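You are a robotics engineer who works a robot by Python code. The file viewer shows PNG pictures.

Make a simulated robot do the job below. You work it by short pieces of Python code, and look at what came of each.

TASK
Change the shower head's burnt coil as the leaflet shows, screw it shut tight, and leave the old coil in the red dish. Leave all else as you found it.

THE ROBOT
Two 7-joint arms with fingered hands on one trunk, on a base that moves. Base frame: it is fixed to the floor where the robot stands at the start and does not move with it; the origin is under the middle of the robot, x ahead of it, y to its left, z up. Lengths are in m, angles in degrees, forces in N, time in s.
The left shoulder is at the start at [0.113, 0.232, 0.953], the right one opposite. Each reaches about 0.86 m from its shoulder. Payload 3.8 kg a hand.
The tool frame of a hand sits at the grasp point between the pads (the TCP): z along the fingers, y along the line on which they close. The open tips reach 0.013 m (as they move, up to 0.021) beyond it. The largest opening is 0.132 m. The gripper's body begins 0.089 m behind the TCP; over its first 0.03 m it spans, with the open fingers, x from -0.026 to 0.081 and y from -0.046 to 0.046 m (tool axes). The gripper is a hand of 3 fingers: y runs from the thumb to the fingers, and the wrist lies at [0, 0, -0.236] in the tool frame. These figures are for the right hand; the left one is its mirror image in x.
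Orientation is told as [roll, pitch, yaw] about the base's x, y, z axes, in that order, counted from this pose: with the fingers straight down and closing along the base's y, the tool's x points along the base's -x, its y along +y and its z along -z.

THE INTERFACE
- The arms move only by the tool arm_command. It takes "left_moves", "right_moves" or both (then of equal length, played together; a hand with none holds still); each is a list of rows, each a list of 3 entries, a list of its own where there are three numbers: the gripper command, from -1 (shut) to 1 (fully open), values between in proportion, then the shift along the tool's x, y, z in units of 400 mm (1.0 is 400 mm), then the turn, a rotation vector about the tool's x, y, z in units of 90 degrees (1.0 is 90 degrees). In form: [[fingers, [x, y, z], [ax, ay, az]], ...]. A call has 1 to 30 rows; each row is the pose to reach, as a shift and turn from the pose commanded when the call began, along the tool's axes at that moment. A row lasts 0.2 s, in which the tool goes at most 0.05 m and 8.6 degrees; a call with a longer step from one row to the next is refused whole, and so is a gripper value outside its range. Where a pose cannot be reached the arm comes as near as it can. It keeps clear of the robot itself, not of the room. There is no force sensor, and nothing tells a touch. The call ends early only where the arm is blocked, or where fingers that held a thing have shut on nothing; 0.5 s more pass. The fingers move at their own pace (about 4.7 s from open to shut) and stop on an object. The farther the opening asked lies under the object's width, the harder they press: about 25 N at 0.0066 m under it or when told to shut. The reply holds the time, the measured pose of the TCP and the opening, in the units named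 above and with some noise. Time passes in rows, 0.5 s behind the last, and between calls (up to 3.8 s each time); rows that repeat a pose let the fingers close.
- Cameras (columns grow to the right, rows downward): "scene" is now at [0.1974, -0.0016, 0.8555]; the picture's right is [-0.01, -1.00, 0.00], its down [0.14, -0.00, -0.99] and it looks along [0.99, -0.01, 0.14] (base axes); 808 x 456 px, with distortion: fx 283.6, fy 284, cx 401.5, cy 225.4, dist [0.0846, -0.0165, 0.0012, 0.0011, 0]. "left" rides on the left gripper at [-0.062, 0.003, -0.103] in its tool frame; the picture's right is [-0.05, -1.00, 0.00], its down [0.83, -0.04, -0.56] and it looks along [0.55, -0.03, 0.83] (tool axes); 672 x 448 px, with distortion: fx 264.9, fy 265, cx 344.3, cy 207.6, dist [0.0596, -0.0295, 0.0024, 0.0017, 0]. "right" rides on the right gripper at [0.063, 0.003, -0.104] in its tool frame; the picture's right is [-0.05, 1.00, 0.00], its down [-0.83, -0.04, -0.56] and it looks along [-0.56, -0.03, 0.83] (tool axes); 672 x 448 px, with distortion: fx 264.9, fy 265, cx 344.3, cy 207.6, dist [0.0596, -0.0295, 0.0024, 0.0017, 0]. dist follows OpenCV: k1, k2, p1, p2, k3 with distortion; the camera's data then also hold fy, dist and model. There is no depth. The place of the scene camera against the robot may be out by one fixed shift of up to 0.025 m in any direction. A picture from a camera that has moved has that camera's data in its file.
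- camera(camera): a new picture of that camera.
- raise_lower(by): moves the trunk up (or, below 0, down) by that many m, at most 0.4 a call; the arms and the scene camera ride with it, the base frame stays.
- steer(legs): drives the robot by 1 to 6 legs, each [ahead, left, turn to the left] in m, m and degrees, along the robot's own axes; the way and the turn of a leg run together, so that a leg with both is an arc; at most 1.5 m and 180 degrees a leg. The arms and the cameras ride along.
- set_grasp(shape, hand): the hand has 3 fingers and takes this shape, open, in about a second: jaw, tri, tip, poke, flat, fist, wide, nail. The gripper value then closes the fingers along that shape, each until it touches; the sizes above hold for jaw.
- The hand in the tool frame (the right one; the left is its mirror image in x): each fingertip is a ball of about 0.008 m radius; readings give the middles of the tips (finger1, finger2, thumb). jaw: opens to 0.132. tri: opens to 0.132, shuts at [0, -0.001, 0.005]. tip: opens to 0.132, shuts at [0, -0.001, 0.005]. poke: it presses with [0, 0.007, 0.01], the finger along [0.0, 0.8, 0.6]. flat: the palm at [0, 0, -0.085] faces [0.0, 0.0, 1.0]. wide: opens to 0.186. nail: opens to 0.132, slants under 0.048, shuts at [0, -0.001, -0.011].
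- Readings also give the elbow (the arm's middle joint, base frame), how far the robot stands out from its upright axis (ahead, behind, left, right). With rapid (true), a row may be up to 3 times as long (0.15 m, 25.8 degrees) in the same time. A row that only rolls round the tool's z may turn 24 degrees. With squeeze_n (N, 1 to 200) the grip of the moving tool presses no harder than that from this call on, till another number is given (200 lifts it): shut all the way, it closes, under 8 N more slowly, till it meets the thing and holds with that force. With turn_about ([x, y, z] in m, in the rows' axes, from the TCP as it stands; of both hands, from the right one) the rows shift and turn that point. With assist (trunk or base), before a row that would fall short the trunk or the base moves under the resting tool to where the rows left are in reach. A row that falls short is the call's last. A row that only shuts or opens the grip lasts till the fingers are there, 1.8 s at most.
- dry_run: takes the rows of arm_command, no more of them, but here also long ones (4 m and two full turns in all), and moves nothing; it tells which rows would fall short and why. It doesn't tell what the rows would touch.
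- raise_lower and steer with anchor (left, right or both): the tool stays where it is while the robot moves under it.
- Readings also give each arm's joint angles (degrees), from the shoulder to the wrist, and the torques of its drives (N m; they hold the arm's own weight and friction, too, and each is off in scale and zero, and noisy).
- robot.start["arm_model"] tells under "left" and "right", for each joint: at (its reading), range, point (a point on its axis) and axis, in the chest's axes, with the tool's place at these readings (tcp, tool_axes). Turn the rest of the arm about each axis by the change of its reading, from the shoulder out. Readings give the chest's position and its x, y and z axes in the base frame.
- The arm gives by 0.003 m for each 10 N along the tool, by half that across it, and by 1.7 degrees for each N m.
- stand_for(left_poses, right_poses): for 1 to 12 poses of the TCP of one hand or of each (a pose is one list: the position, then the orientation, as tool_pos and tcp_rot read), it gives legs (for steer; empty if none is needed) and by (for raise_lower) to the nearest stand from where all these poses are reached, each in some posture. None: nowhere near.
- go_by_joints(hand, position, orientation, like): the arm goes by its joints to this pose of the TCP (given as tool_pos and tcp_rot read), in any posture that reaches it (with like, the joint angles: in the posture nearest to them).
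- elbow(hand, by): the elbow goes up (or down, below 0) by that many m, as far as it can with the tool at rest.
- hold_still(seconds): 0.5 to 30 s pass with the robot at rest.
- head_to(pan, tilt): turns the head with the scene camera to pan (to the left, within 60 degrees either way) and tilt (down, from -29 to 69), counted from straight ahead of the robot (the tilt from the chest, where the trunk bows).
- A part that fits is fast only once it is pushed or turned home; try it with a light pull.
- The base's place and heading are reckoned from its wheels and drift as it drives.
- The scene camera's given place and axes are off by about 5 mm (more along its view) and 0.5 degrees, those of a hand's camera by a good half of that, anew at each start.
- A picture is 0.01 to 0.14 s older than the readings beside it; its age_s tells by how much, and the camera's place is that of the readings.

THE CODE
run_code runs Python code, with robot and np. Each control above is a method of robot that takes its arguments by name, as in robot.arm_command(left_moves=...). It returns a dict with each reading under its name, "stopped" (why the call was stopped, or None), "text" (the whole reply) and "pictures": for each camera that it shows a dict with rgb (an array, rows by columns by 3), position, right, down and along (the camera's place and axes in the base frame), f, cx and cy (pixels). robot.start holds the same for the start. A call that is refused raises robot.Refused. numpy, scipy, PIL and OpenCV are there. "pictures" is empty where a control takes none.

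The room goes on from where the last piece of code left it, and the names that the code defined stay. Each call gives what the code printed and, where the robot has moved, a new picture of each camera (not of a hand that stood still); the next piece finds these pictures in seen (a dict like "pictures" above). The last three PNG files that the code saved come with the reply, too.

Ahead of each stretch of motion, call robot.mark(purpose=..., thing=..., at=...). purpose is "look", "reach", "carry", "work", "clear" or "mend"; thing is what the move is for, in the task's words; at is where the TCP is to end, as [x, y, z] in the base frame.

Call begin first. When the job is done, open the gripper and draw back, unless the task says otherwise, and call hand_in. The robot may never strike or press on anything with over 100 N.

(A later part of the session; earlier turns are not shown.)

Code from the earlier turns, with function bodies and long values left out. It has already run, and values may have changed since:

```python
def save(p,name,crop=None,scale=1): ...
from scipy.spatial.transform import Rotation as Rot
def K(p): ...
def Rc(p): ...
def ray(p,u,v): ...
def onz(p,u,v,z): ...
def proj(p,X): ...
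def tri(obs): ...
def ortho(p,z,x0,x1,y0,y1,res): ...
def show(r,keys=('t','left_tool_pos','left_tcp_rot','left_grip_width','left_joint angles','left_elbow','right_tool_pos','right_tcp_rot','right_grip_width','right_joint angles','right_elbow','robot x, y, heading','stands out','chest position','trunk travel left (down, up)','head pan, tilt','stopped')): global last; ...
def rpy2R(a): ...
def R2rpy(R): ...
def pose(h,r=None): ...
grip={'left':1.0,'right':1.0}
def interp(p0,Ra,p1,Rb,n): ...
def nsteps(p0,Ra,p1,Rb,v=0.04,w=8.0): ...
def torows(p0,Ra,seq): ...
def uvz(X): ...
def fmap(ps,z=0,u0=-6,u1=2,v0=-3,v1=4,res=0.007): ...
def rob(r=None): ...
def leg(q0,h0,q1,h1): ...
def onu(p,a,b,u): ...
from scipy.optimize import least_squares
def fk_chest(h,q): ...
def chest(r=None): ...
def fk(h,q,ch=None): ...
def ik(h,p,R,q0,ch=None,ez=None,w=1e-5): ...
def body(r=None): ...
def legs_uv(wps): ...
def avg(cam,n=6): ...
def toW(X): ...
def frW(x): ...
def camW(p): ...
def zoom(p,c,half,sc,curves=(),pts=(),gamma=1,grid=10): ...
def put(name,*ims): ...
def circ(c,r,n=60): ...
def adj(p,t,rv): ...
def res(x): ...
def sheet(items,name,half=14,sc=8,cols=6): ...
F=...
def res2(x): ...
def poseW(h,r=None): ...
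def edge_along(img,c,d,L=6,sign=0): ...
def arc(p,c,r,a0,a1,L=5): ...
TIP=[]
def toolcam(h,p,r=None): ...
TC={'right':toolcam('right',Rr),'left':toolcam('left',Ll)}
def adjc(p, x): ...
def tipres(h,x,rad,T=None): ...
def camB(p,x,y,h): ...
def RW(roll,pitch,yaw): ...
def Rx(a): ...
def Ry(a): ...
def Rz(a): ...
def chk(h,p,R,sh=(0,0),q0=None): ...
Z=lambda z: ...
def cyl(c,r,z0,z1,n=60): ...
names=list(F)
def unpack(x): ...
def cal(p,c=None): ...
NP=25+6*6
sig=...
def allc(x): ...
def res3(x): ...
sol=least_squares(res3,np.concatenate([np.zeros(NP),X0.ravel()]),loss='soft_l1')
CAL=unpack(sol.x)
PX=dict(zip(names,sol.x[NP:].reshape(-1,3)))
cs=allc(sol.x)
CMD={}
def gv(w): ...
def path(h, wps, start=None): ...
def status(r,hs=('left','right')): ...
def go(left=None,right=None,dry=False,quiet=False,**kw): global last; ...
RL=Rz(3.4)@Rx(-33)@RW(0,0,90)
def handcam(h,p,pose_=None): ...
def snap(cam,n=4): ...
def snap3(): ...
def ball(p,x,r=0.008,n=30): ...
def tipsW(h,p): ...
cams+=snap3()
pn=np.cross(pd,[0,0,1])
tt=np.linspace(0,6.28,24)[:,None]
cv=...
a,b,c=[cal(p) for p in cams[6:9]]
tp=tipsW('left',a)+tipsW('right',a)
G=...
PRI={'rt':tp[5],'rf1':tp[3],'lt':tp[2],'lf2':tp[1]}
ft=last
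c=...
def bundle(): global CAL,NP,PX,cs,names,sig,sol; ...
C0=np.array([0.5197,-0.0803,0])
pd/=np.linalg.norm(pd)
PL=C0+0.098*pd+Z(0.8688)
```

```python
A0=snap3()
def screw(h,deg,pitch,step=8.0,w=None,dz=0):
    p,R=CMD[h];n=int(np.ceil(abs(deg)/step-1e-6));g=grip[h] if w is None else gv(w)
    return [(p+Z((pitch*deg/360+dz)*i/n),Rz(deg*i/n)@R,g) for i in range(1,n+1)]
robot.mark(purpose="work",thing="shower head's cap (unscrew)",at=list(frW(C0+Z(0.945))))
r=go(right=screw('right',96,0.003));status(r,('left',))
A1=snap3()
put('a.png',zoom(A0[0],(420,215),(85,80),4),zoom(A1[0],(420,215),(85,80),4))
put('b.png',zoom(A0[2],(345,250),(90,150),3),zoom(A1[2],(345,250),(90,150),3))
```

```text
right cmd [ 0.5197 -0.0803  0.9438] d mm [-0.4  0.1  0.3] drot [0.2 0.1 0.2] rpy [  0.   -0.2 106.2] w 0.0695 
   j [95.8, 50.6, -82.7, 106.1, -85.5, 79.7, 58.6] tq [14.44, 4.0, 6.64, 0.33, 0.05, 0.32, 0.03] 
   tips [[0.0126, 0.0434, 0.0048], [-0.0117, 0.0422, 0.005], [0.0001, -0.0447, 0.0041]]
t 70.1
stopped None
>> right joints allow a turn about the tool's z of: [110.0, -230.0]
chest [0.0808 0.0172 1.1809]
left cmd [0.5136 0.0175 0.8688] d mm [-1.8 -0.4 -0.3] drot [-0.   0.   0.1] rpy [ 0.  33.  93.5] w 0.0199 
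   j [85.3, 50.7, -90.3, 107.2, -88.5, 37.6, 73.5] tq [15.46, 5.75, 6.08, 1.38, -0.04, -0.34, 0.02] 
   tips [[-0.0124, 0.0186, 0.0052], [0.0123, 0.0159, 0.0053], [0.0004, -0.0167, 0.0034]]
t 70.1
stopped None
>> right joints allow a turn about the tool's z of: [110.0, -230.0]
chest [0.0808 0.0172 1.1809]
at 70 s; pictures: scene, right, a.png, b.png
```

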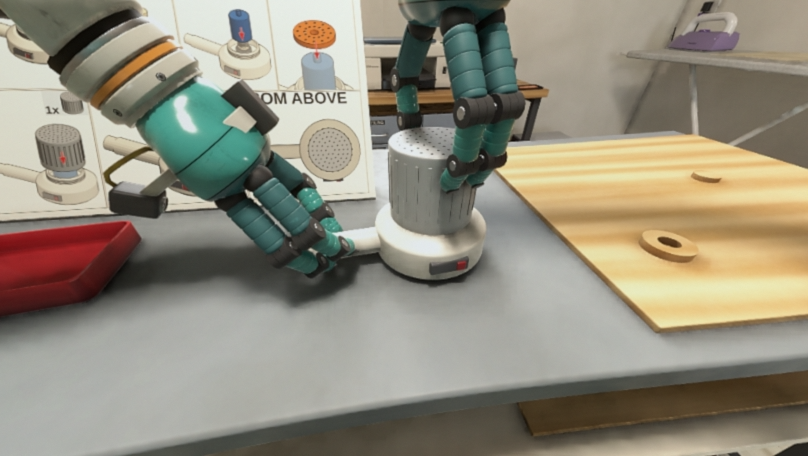

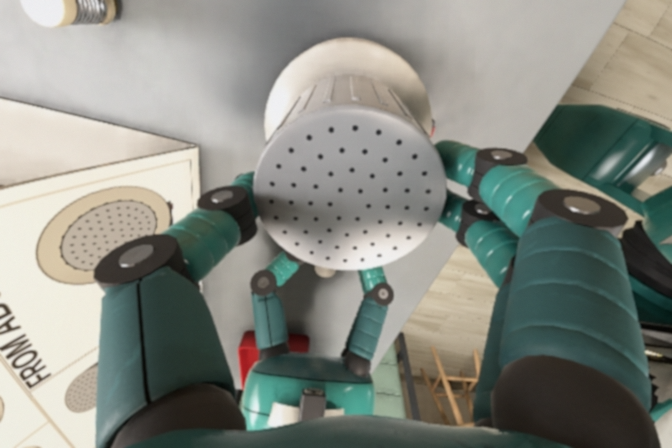

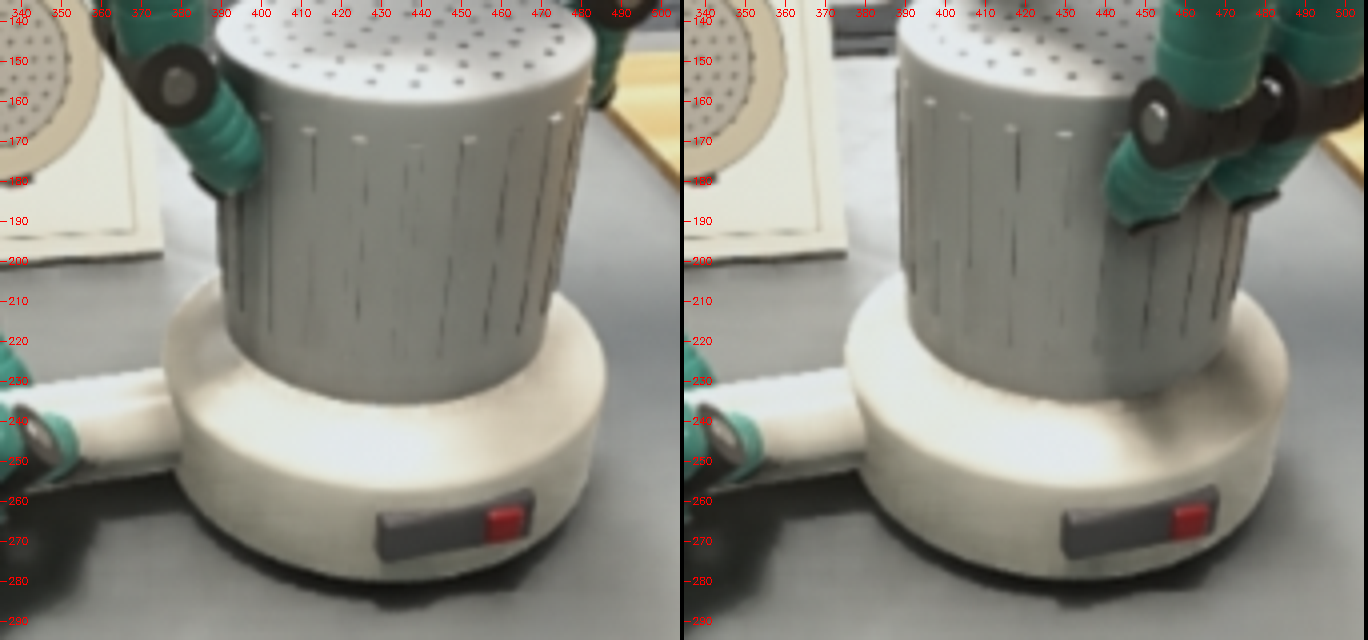

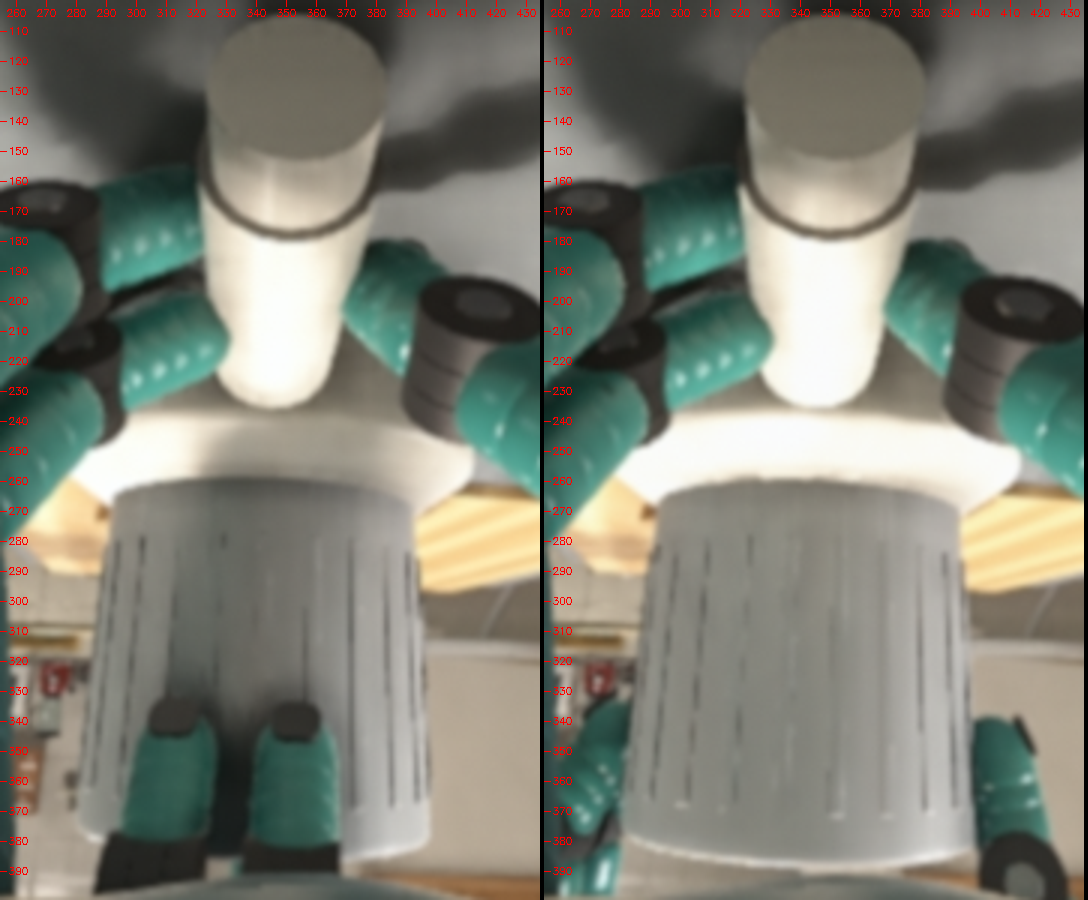

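```python
try: r=go(right=screw('right',216,0.0035,14.4))
except robot.Refused as e:
    print(e);r=go(right=screw('right',216,0.0035,8))
status(r,('left',))
A2=snap3()
put('a.png',zoom(A1[0],(420,215),(85,80),4),zoom(A2[0],(420,215),(85,80),4))
put('b.png',zoom(A1[2],(345,310),(90,90),4),zoom(A2[2],(345,310),(90,90),4))
```

```text
right cmd [ 0.5197 -0.0803  0.9459] d mm [-2.2  0.3  0.2] drot [-0.   0.1  0.1] rpy [ -0.1   0.1 -37.9] w 0.0694 
   j [92.2, 49.9, -77.6, 106.1, -87.6, 83.9, -157.0] tq [15.56, 4.42, 7.7, 0.24, 0.04, 0.35, 0.08] 
   tips [[0.0126, 0.0434, 0.0048], [-0.0117, 0.0422, 0.005], [0.0001, -0.0447, 0.0041]]
t 73.4
stopped None
>> right joints allow a turn about the tool's z of: [330.0, -10.0]
chest [0.0809 0.0172 1.1809]
left cmd [0.5136 0.0175 0.8688] d mm [-1.6 -0.4 -0.2] drot [ 0.  -0.1  0.1] rpy [-0.1 33.  93.4] w 0.0194 
   j [85.4, 50.7, -90.3, 107.3, -88.6, 37.5, 73.6] tq [15.5, 5.64, 6.22, 0.74, -0.04, -0.25, 0.1] 
   tips [[-0.0121, 0.018, 0.005], [0.0123, 0.0159, 0.0053], [0.0, -0.0172, 0.004]]
t 73.4
stopped None
>> right joints allow a turn about the tool's z of: [330.0, -10.0]
chest [0.0809 0.0172 1.1809]
at 73 s; pictures: scene, right, a.png, b.png
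```

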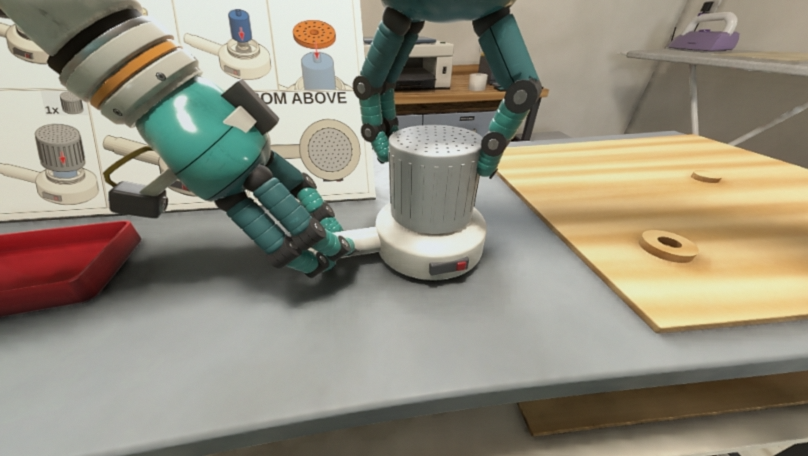

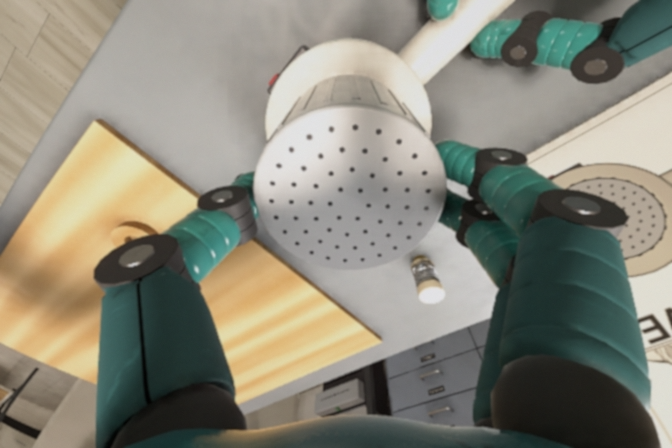

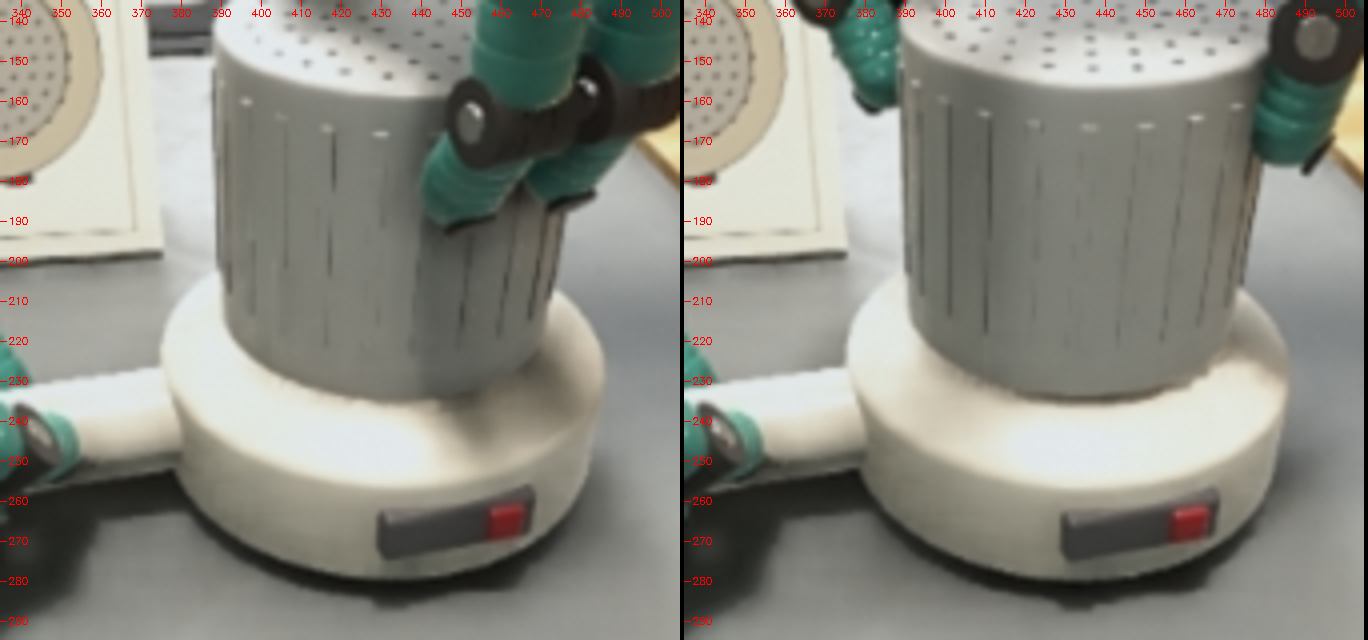

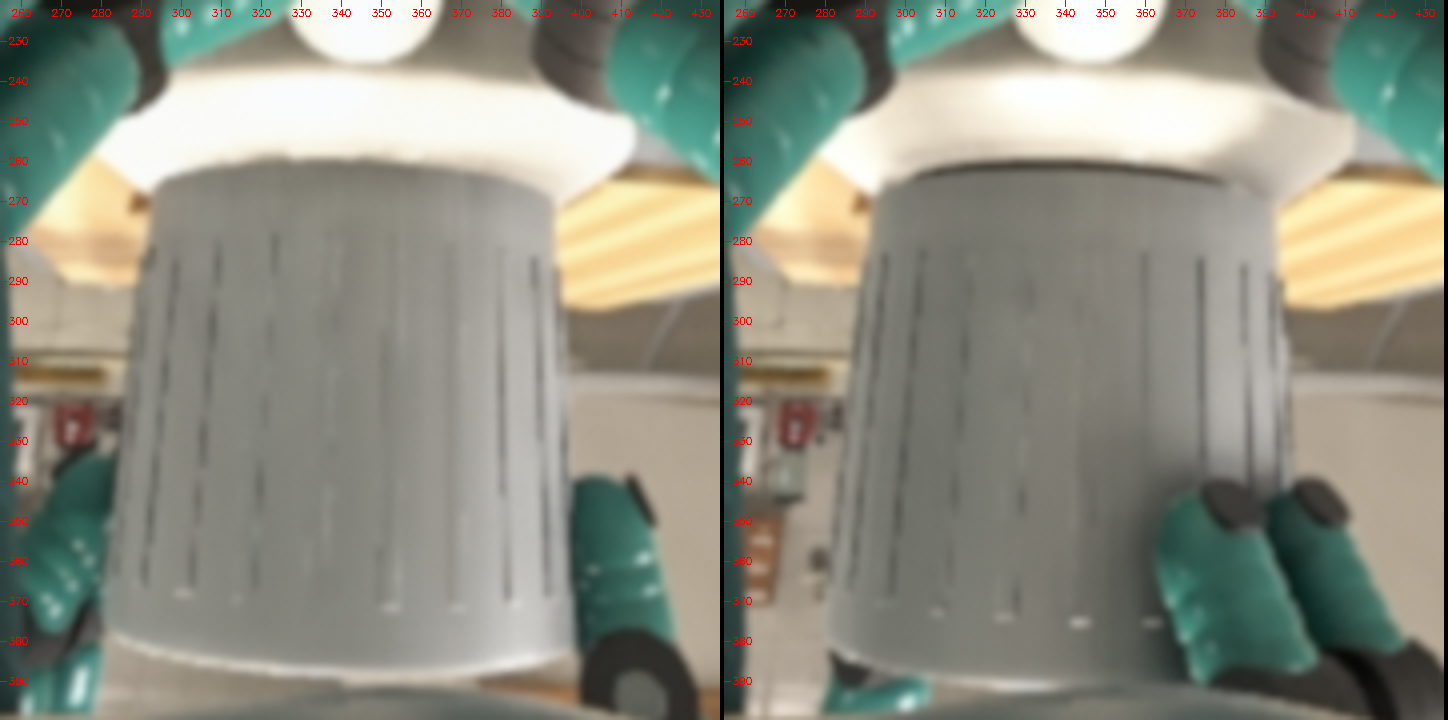

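```python
r=go(right=path('right',[(CMD['right'][0]+Z(0.003),None,None,0.0015)]));status(r,('left',))
A3=snap3()
put('a.png',zoom(A2[0],(420,215),(85,80),4),zoom(A3[0],(420,215),(85,80),4))
put('b.png',zoom(A2[2],(345,310),(90,90),4),zoom(A3[2],(345,310),(90,90),4))
```

```text
right cmd [ 0.5197 -0.0803  0.9489] d mm [-1.8  0.7 -1.7] drot [-0.1 -0.   0.1] rpy [ -0.1  -0.1 -37.9] w 0.0695 
   j [92.4, 49.9, -77.5, 106.0, -87.5, 84.0, -156.9] tq [17.13, 4.76, 8.01, 0.0, 0.0, 0.47, 0.11] 
   tips [[0.0126, 0.0434, 0.0048], [-0.0117, 0.0422, 0.005], [0.0001, -0.0447, 0.0041]]
t 74.3
stopped None
>> right joints allow a turn about the tool's z of: [330.0, -10.0]
chest [0.0809 0.0173 1.181 ]
left cmd [0.5136 0.0175 0.8688] d mm [-0.2  0.  -0.7] drot [ 0.  -0.1  0.1] rpy [-0.1 33.  93.4] w 0.0194 
   j [85.4, 50.8, -90.3, 107.3, -88.6, 37.5, 73.6] tq [14.6, 5.28, 5.19, 0.63, 0.03, 0.04, 0.16] 
   tips [[-0.0121, 0.018, 0.005], [0.0123, 0.0159, 0.0053], [-0.0002, -0.0173, 0.0038]]
t 74.3
stopped None
>> right joints allow a turn about the tool's z of: [330.0, -10.0]
chest [0.0809 0.0173 1.181 ]
at 74 s; pictures: scene, a.png, b.png
```

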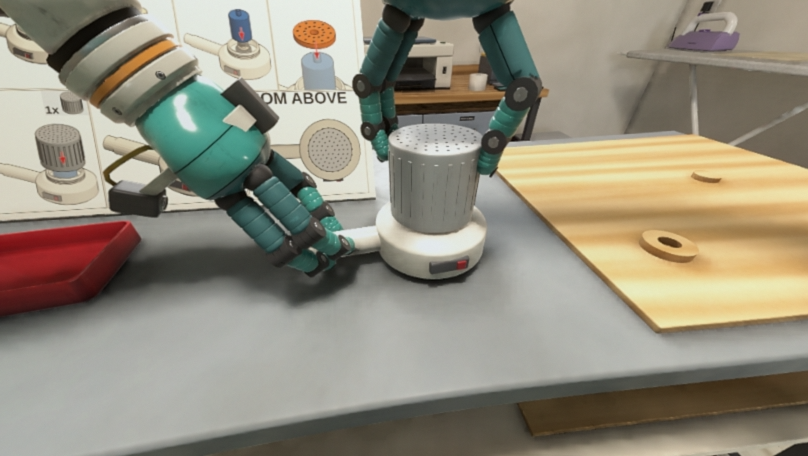

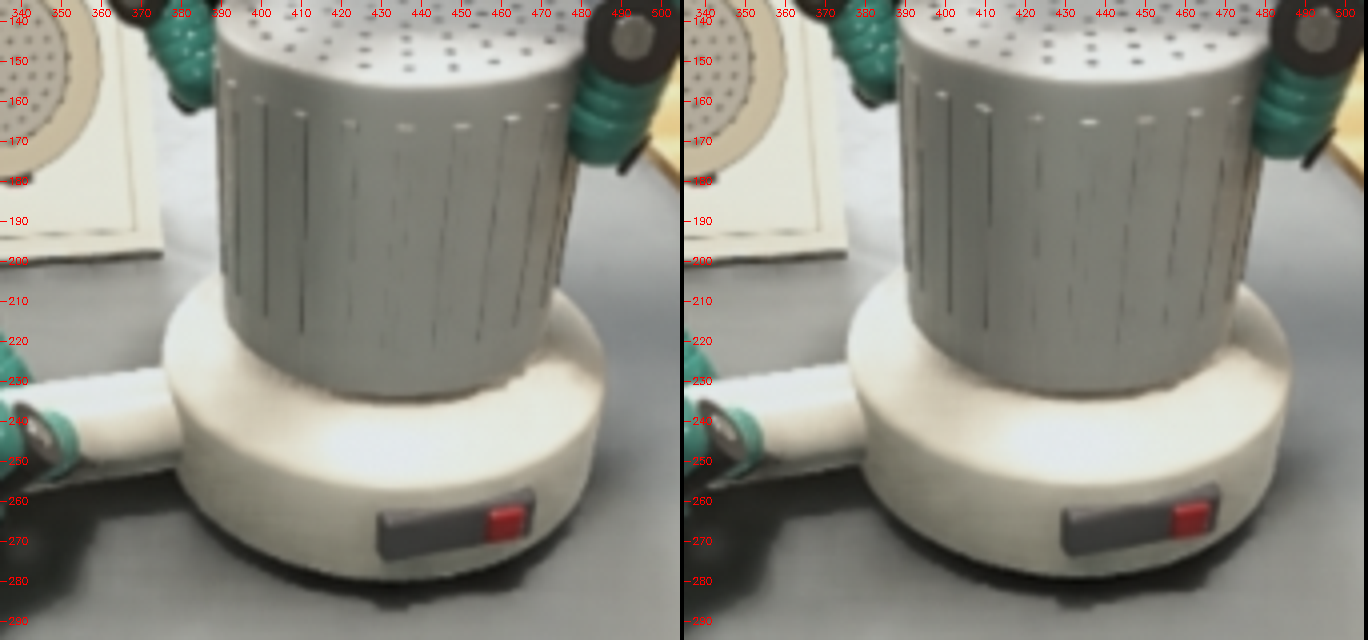

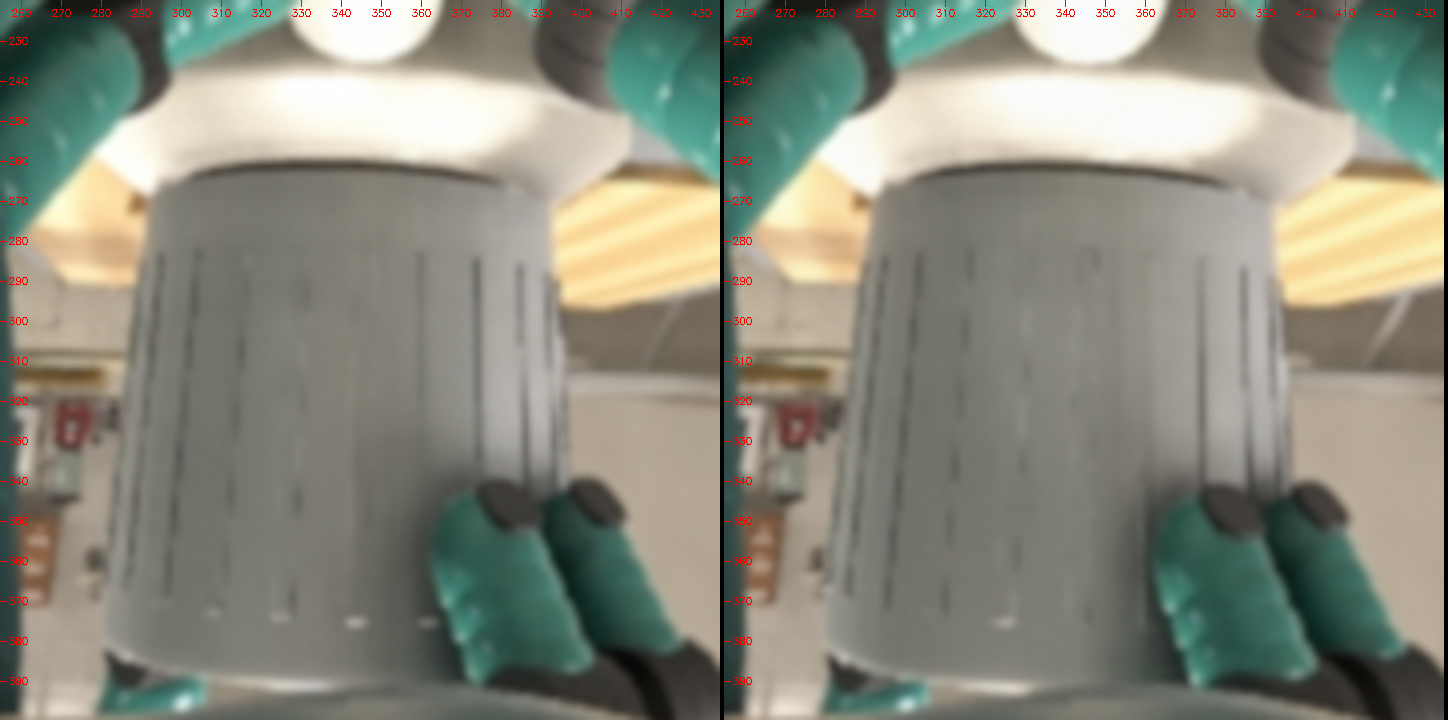

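```python
r=go(right=path('right',[(CMD['right'][0]-Z(0.003),None,None),(None,None,0.094)]),quiet=True)
r=go(right=screw('right',-312,0,22.5),quiet=True);print(r['right_grip_width'])
r=go(right=path('right',[(None,None,0)]))
B0=snap3()
r=go(right=screw('right',168,0.0035,14,dz=0.002));status(r,('left',))
A4=snap3()
put('a.png',zoom(B0[0],(420,215),(85,80),4),zoom(A4[0],(420,215),(85,80),4))
put('b.png',zoom(B0[2],(345,310),(90,90),4),zoom(A4[2],(345,310),(90,90),4))
```

```text
0.0932
right cmd [ 0.5197 -0.0803  0.9459] d mm [-1.1 -1.4  0.3] drot [-0.1 -0.1 -0. ] rpy [-0.1 -0.1 10. ] w 0.0699 
   j [97.2, 50.6, -84.7, 106.1, -84.6, 78.5, 154.6] tq [14.65, 4.18, 6.31, -0.48, 0.01, 0.26, 0.11] 
   tips [[0.0121, 0.0438, 0.0055], [-0.0117, 0.0419, 0.0048], [0.0009, -0.044, 0.0031]]
t 81.1
stopped None
>> right joints allow a turn about the tool's z of: [20.0, -320.0]
chest [0.0791 0.0172 1.1822]
right cmd [ 0.5197 -0.0803  0.9495] d mm [-0.   0.  -1.6] drot [0.1 0.1 0.2] rpy [ -0.1  -0.1 178.2] w 0.0695 
   j [94.6, 50.5, -80.6, 106.0, -85.8, 81.4, -13.6] tq [16.97, 5.21, 7.96, -0.59, -0.05, 0.8, 0.02] 
   tips [[0.0121, 0.0438, 0.0055], [-0.0117, 0.0419, 0.0048], [0.0009, -0.044, 0.0031]]
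t 83.9
stopped None
>> right joints allow a turn about the tool's z of: [180.0, -150.0]
chest [0.08   0.0174 1.1803]
left cmd [0.5136 0.0175 0.8688] d mm [-1.  -0.1  0.5] drot [-0.1 -0.3  0.4] rpy [-0.3 33.1 93.6] w 0.0198 
   j [85.3, 50.7, -90.3, 107.3, -88.6, 37.4, 73.6] tq [14.11, 6.07, 4.49, 0.78, -0.11, 0.33, 0.14] 
   tips [[-0.013, 0.0166, 0.0046], [0.0121, 0.0149, 0.0036], [-0.0002, -0.0173, 0.0038]]
t 83.9
stopped None
>> right joints allow a turn about the tool's z of: [180.0, -150.0]
chest [0.08   0.0174 1.1803]
at 84 s; pictures: scene, right, a.png, b.png
```

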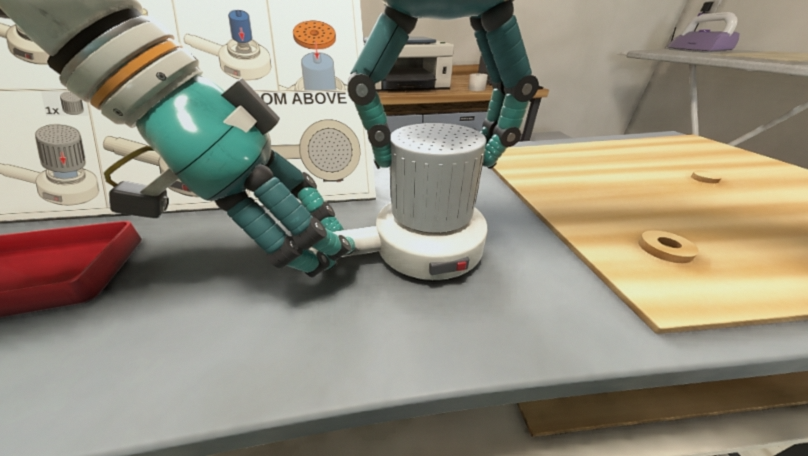

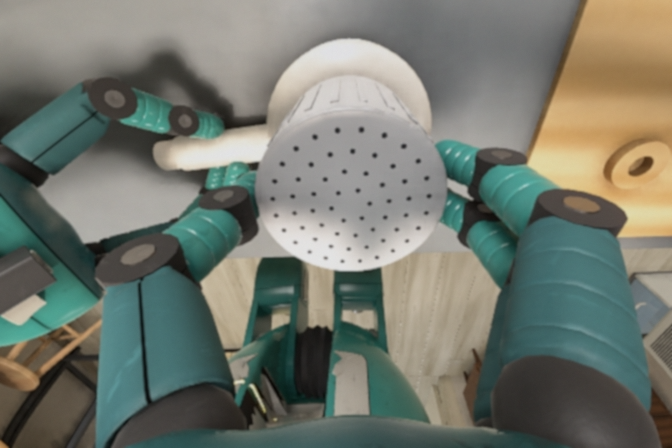

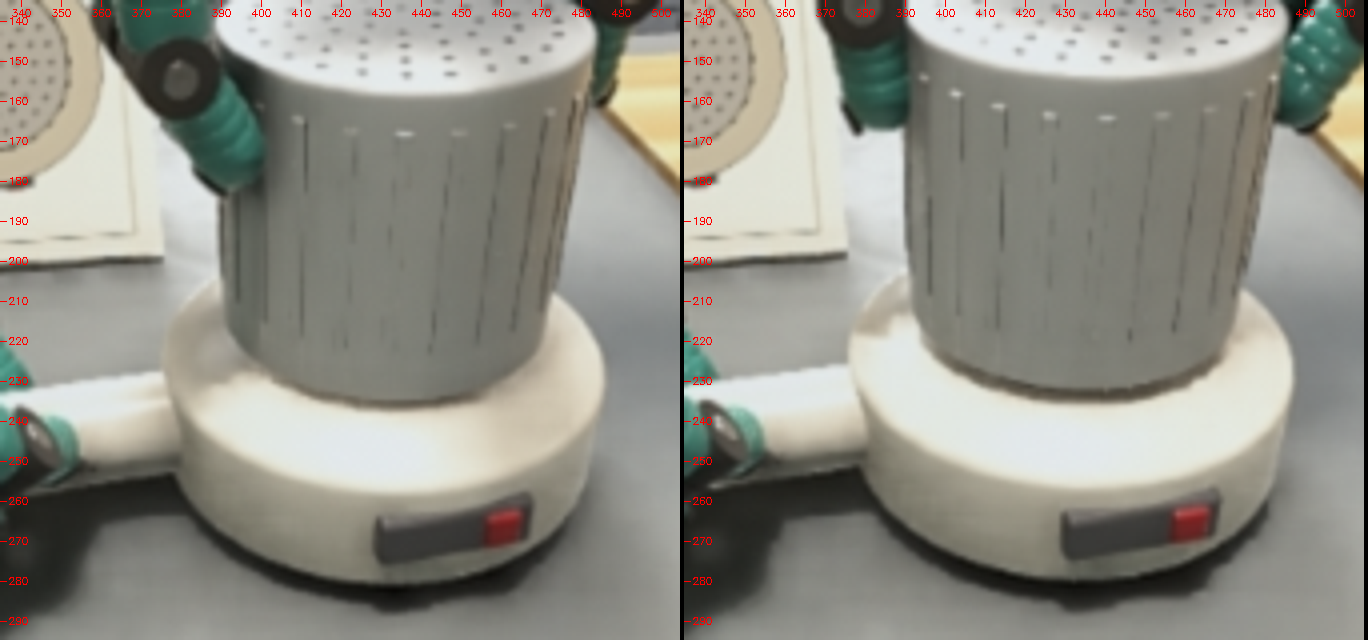

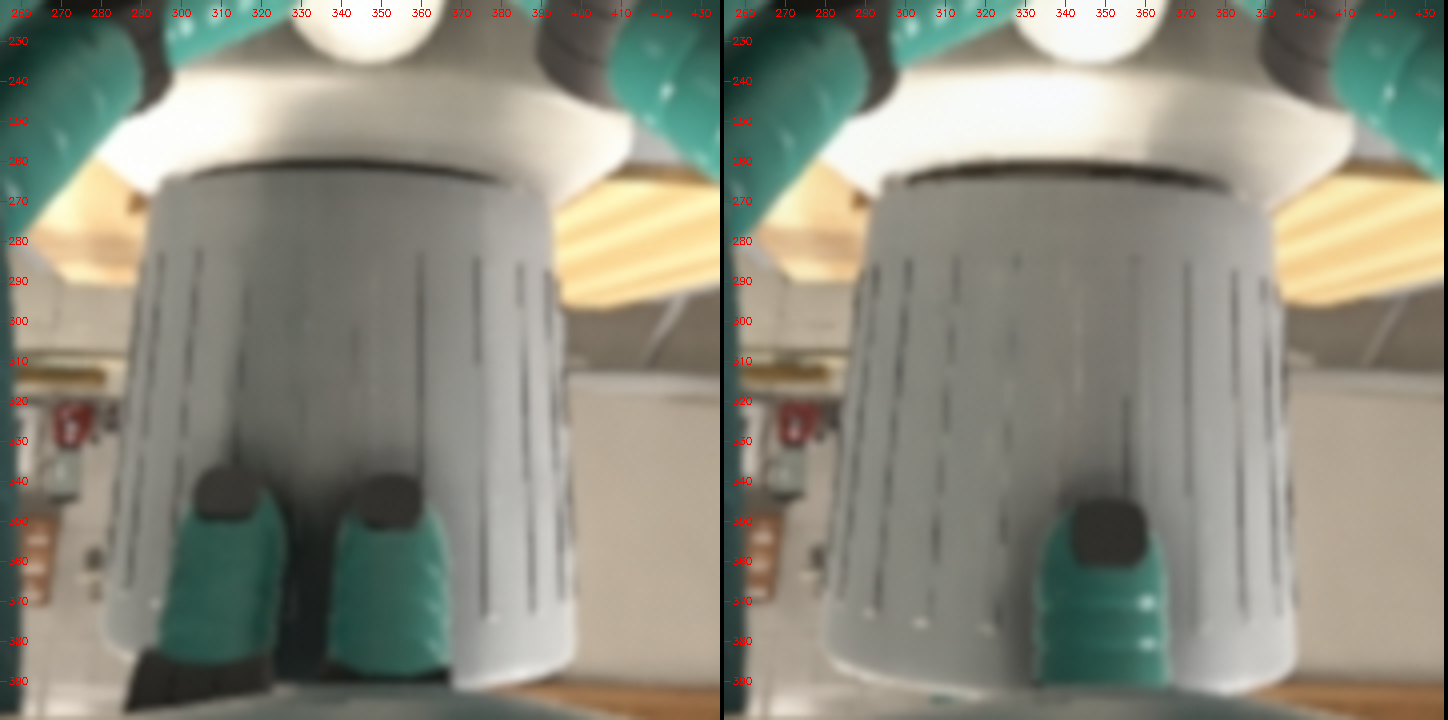

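```python
r=go(right=screw('right',144,0.0028,14.4));status(r,('left',))
A5=snap3()
put('a.png',zoom(A4[0],(420,215),(85,80),4),zoom(A5[0],(420,215),(85,80),4))
put('b.png',zoom(A4[2],(345,310),(90,90),4),zoom(A5[2],(345,310),(90,90),4))
```

```text
right cmd [ 0.5197 -0.0803  0.9507] d mm [ 1.   0.9 -1.3] drot [-0.1  0.1  0.1] rpy [ -0.1   0.  -37.9] w 0.0695 
   j [92.6, 49.8, -77.7, 105.7, -87.1, 84.1, -157.1] tq [16.82, 4.8, 8.32, 0.15, -0.07, 0.45, 0.13] 
   tips [[0.0121, 0.0438, 0.0055], [-0.0117, 0.0419, 0.0048], [0.0009, -0.044, 0.0031]]
t 86.3
stopped None
>> right joints allow a turn about the tool's z of: [330.0, -10.0]
chest [0.0801 0.0175 1.1802]
left cmd [0.5136 0.0175 0.8688] d mm [-1.7 -0.2 -0.2] drot [ 0.  -0.1  0.3] rpy [-0.1 33.  93.6] w 0.0197 
   j [85.3, 50.8, -90.3, 107.3, -88.7, 37.4, 73.7] tq [14.84, 4.92, 4.97, 0.95, 0.02, 0.04, 0.03] 
   tips [[-0.013, 0.0166, 0.0046], [0.0121, 0.0149, 0.0036], [-0.0002, -0.0173, 0.0038]]
t 86.3
stopped None
>> right joints allow a turn about the tool's z of: [330.0, -10.0]
chest [0.0801 0.0175 1.1802]
at 86 s; pictures: scene, right, a.png, b.png
```

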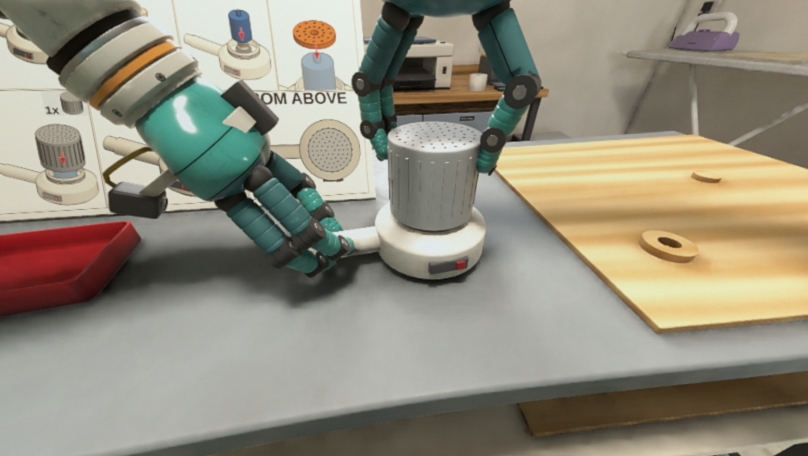

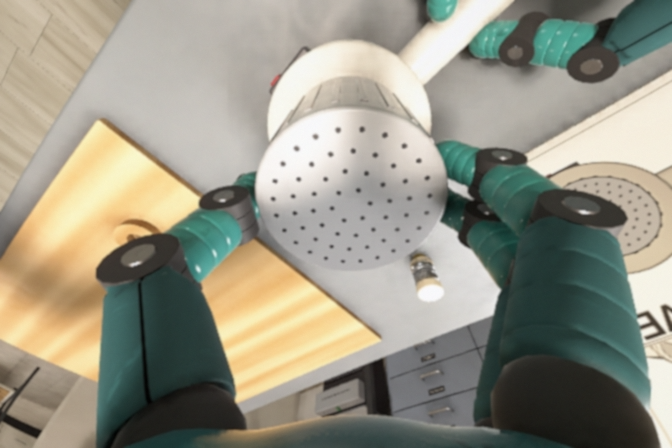

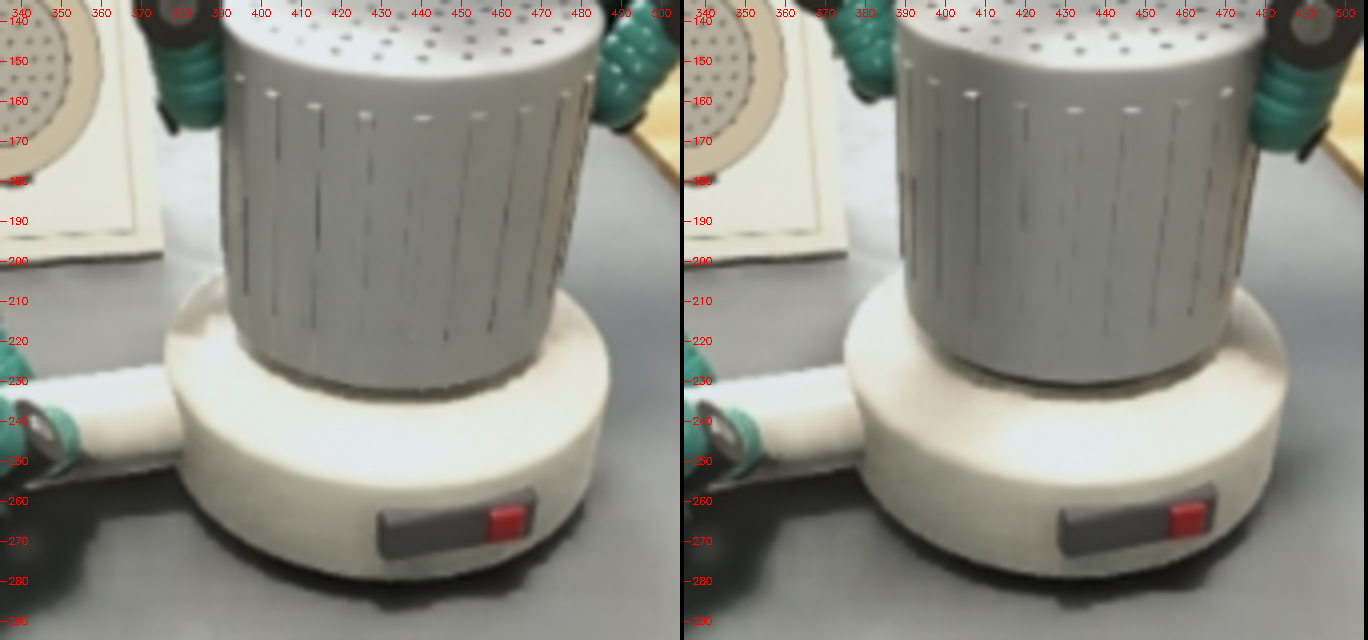

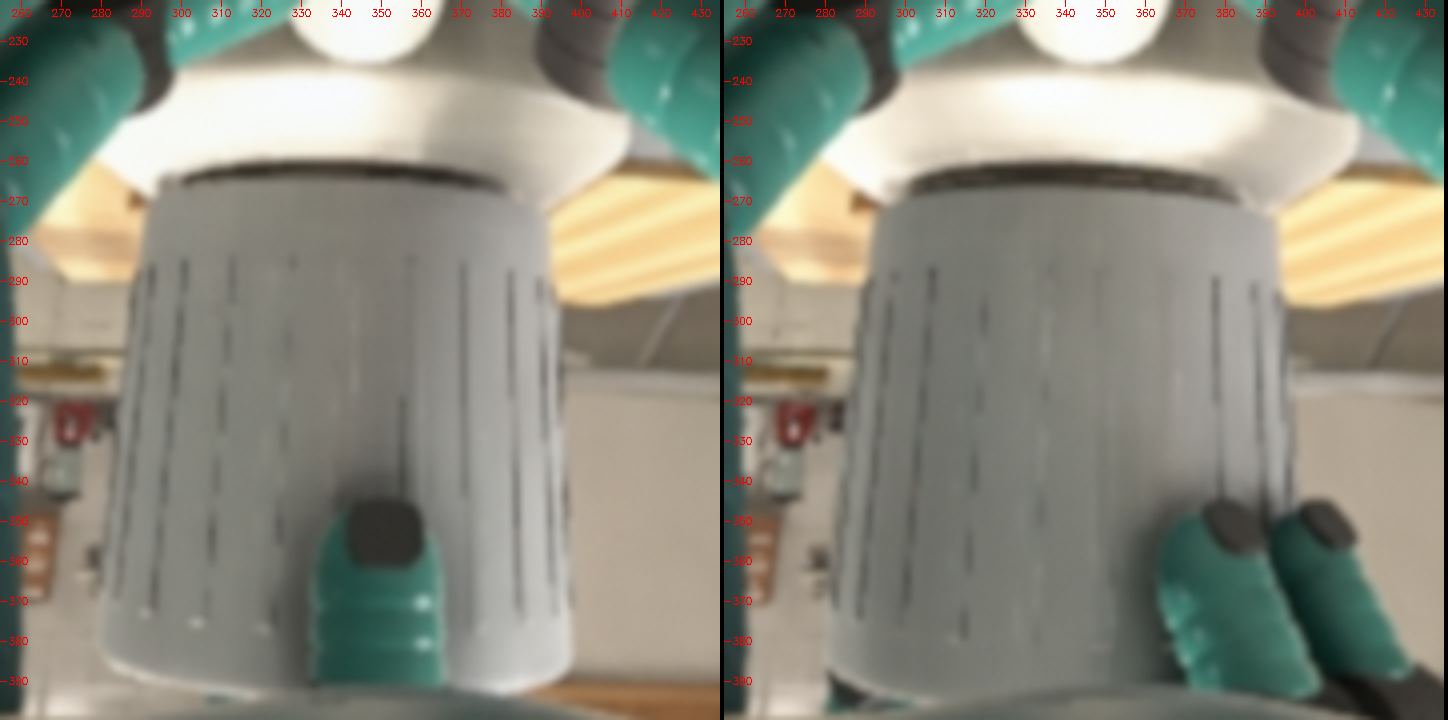

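```python
r=go(right=path('right',[(C0+Z(0.9485),None,None),(None,None,0.094)]),quiet=True)
r=go(right=screw('right',-312,0,22.5),quiet=True);print(r['right_grip_width'])
r=go(right=path('right',[(None,None,0)]))
B1=snap3()
r=go(right=screw('right',168,0.003,14,dz=0.002));status(r,('left',))
A6=snap3()
put('a.png',zoom(B1[0],(420,215),(85,80),4),zoom(A6[0],(420,215),(85,80),4))
put('b.png',zoom(B1[2],(345,310),(90,90),4),zoom(A6[2],(345,310),(90,90),4))
```

```text
0.093
right cmd [ 0.5197 -0.0803  0.9485] d mm [-0.6  1.3 -0.2] drot [-0.1 -0.1 -0.1] rpy [-0.1 -0.1  9.9] w 0.0693 
   j [97.6, 50.7, -84.4, 106.3, -84.5, 79.0, 154.9] tq [14.44, 4.67, 6.7, 0.16, -0.09, 0.27, 0.09] 
   tips [[0.0121, 0.0429, 0.005], [-0.0122, 0.0429, 0.0051], [0.0002, -0.0444, 0.0044]]
t 93.0
stopped None
>> right joints allow a turn about the tool's z of: [20.0, -320.0]
chest [0.08   0.0175 1.1801]
right cmd [ 0.5197 -0.0803  0.9519] d mm [-0.3  0.5 -0.7] drot [-0.2  0.3  0. ] rpy [  0.2  -0.3 178. ] w 0.0694 
   j [94.7, 50.2, -80.2, 105.8, -85.7, 82.3, -13.3] tq [16.64, 4.01, 8.35, 0.0, -0.06, 0.43, 0.11] 
   tips [[0.0124, 0.0422, 0.0043], [-0.0122, 0.0429, 0.0051], [0.0, -0.0455, 0.0039]]
t 95.8
stopped None
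>> right joints allow a turn about the tool's z of: [180.0, -150.0]
chest [0.08   0.0174 1.1803]
left cmd [0.5136 0.0175 0.8688] d mm [-1.8 -0.4  0.2] drot [ 0.  -0.2  0.2] rpy [-0.2 33.  93.5] w 0.0194 
   j [85.3, 50.8, -90.3, 107.3, -88.7, 37.4, 73.7] tq [14.48, 5.17, 4.98, 0.7, 0.07, -0.08, 0.09] 
   tips [[-0.0119, 0.0181, 0.0037], [0.0119, 0.0149, 0.0051], [-0.0002, -0.0173, 0.0038]]
t 95.8
stopped None
>> right joints allow a turn about the tool's z of: [180.0, -150.0]
chest [0.08   0.0174 1.1803]
at 96 s; pictures: scene, right, a.png, b.png
```

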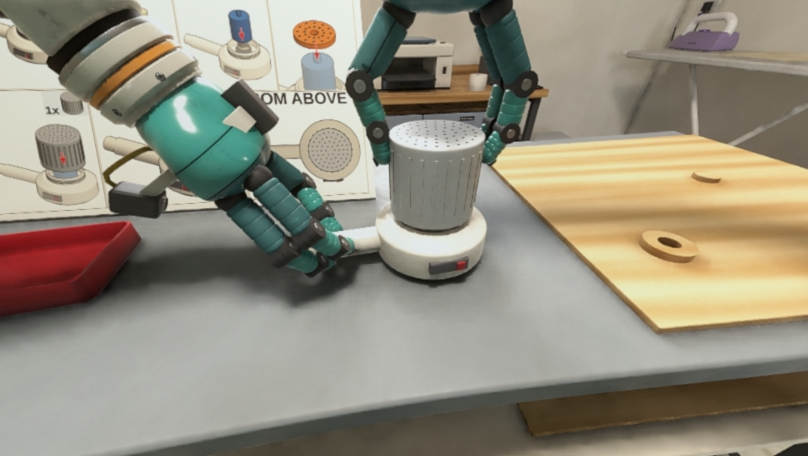

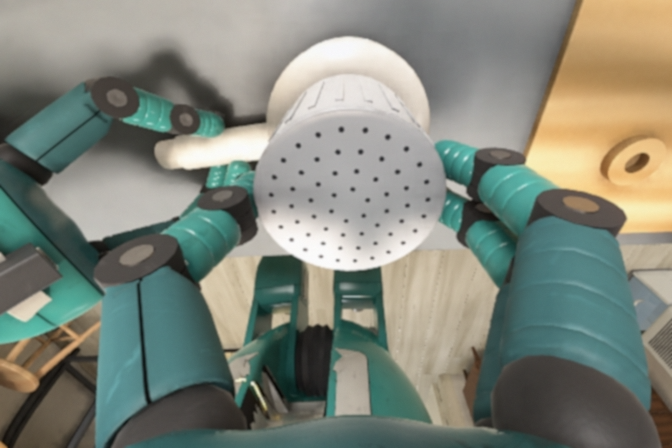

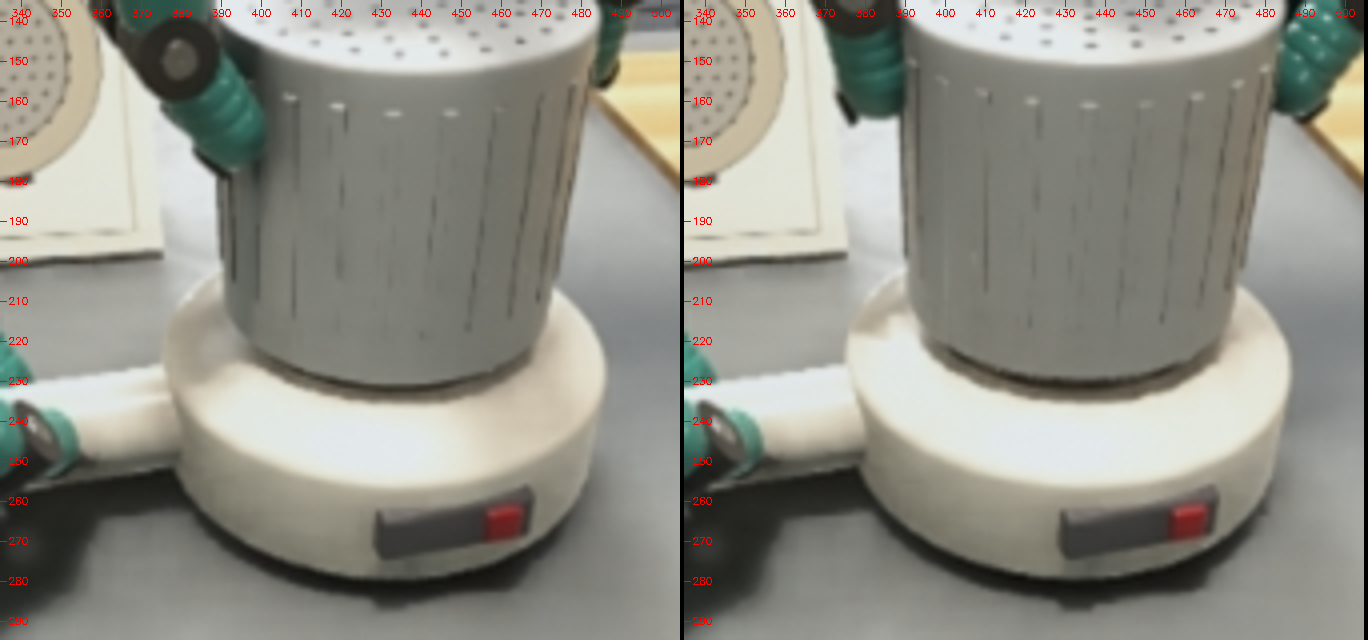

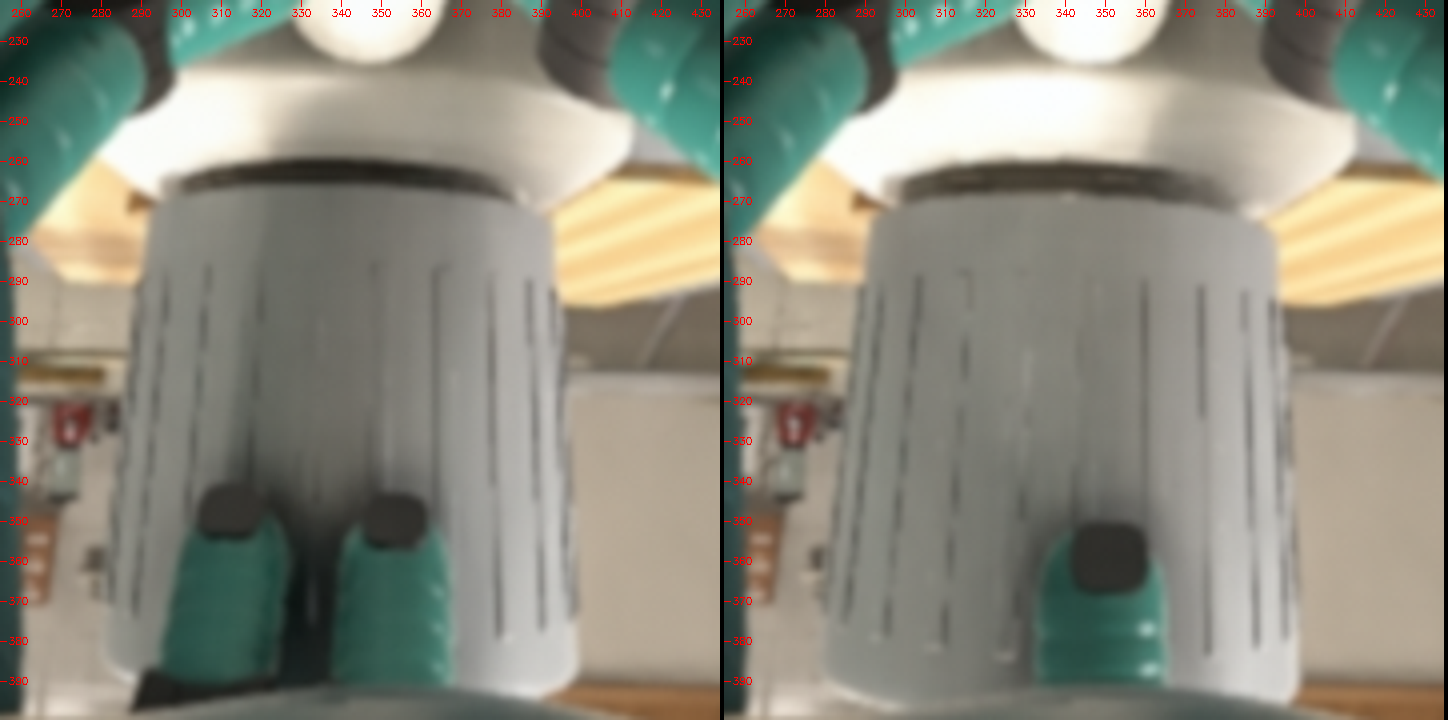

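```python
r=go(right=screw('right',144,0.003,14.4,dz=0.0007));status(r,('left',))
A7=snap3()
put('a.png',zoom(A6[0],(420,215),(85,80),4),zoom(A7[0],(420,215),(85,80),4))
put('b.png',zoom(A6[2],(345,310),(90,90),4),zoom(A7[2],(345,310),(90,90),4))
def capz(A):
    e=[edge_along(A[0]['rgb'],(u,y0),(0,1),L,sg)[0][1] for u,y0,L,sg in((432,153,9,-1),(410,276,5,-1),(432,257,3,-1))];return np.round(e,2)
for A in(A0,A1,A2,A3,B0,A4,A5,B1,A6,A7): print(capz(A),A[0]['cmd']['right'][0][2])
```

```text
right cmd [ 0.5197 -0.0803  0.9538] d mm [-0.7 -0.4  0.5] drot [ 0.  -0.3  0.3] rpy [  0.2  -0.2 -37.7] w 0.0694 
   j [92.5, 50.2, -77.0, 106.1, -87.1, 84.3, -157.4] tq [15.5, 4.28, 6.95, 0.62, 0.14, 0.27, 0.18] 
   tips [[0.0124, 0.0422, 0.0043], [-0.0122, 0.0429, 0.0051], [-0.0002, -0.0445, 0.0042]]
t 98.4
stopped None
>> right joints allow a turn about the tool's z of: [330.0, -10.0]
chest [0.0795 0.0176 1.1806]
left cmd [0.5136 0.0175 0.8688] d mm [-1.9  0.2 -0.4] drot [-0.   0.   0.2] rpy [ 0.  33.  93.6] w 0.0203 
   j [85.1, 50.7, -90.4, 107.1, -88.5, 37.4, 73.4] tq [15.11, 3.88, 5.17, 1.5, 0.07, -0.34, 0.17] 
   tips [[-0.0119, 0.0181, 0.0037], [0.0119, 0.0149, 0.0051], [-0.0002, -0.0173, 0.0038]]
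t 98.4
stopped None
>> right joints allow a turn about the tool's z of: [330.0, -10.0]
chest [0.0795 0.0176 1.1806]
[160.16 276.48 257.11] 0.943
[158.68 275.98 256.52] 0.9438
[156.41 276.24 256.9 ] 0.9459
[154.86 275.23 255.71] 0.9489
[158.27 277.32 258.01] 0.9459
[153.8 275.8 256.7] 0.9495333333333333
[152.04 275.6  255.96] 0.9506533333333334
[152.74 275.84 256.58] 0.9485
[150.68 275.76 256.49] 0.9519
[145.5  276.77 257.5 ] 0.9538
at 98 s; pictures: scene, right, a.png, b.png
```

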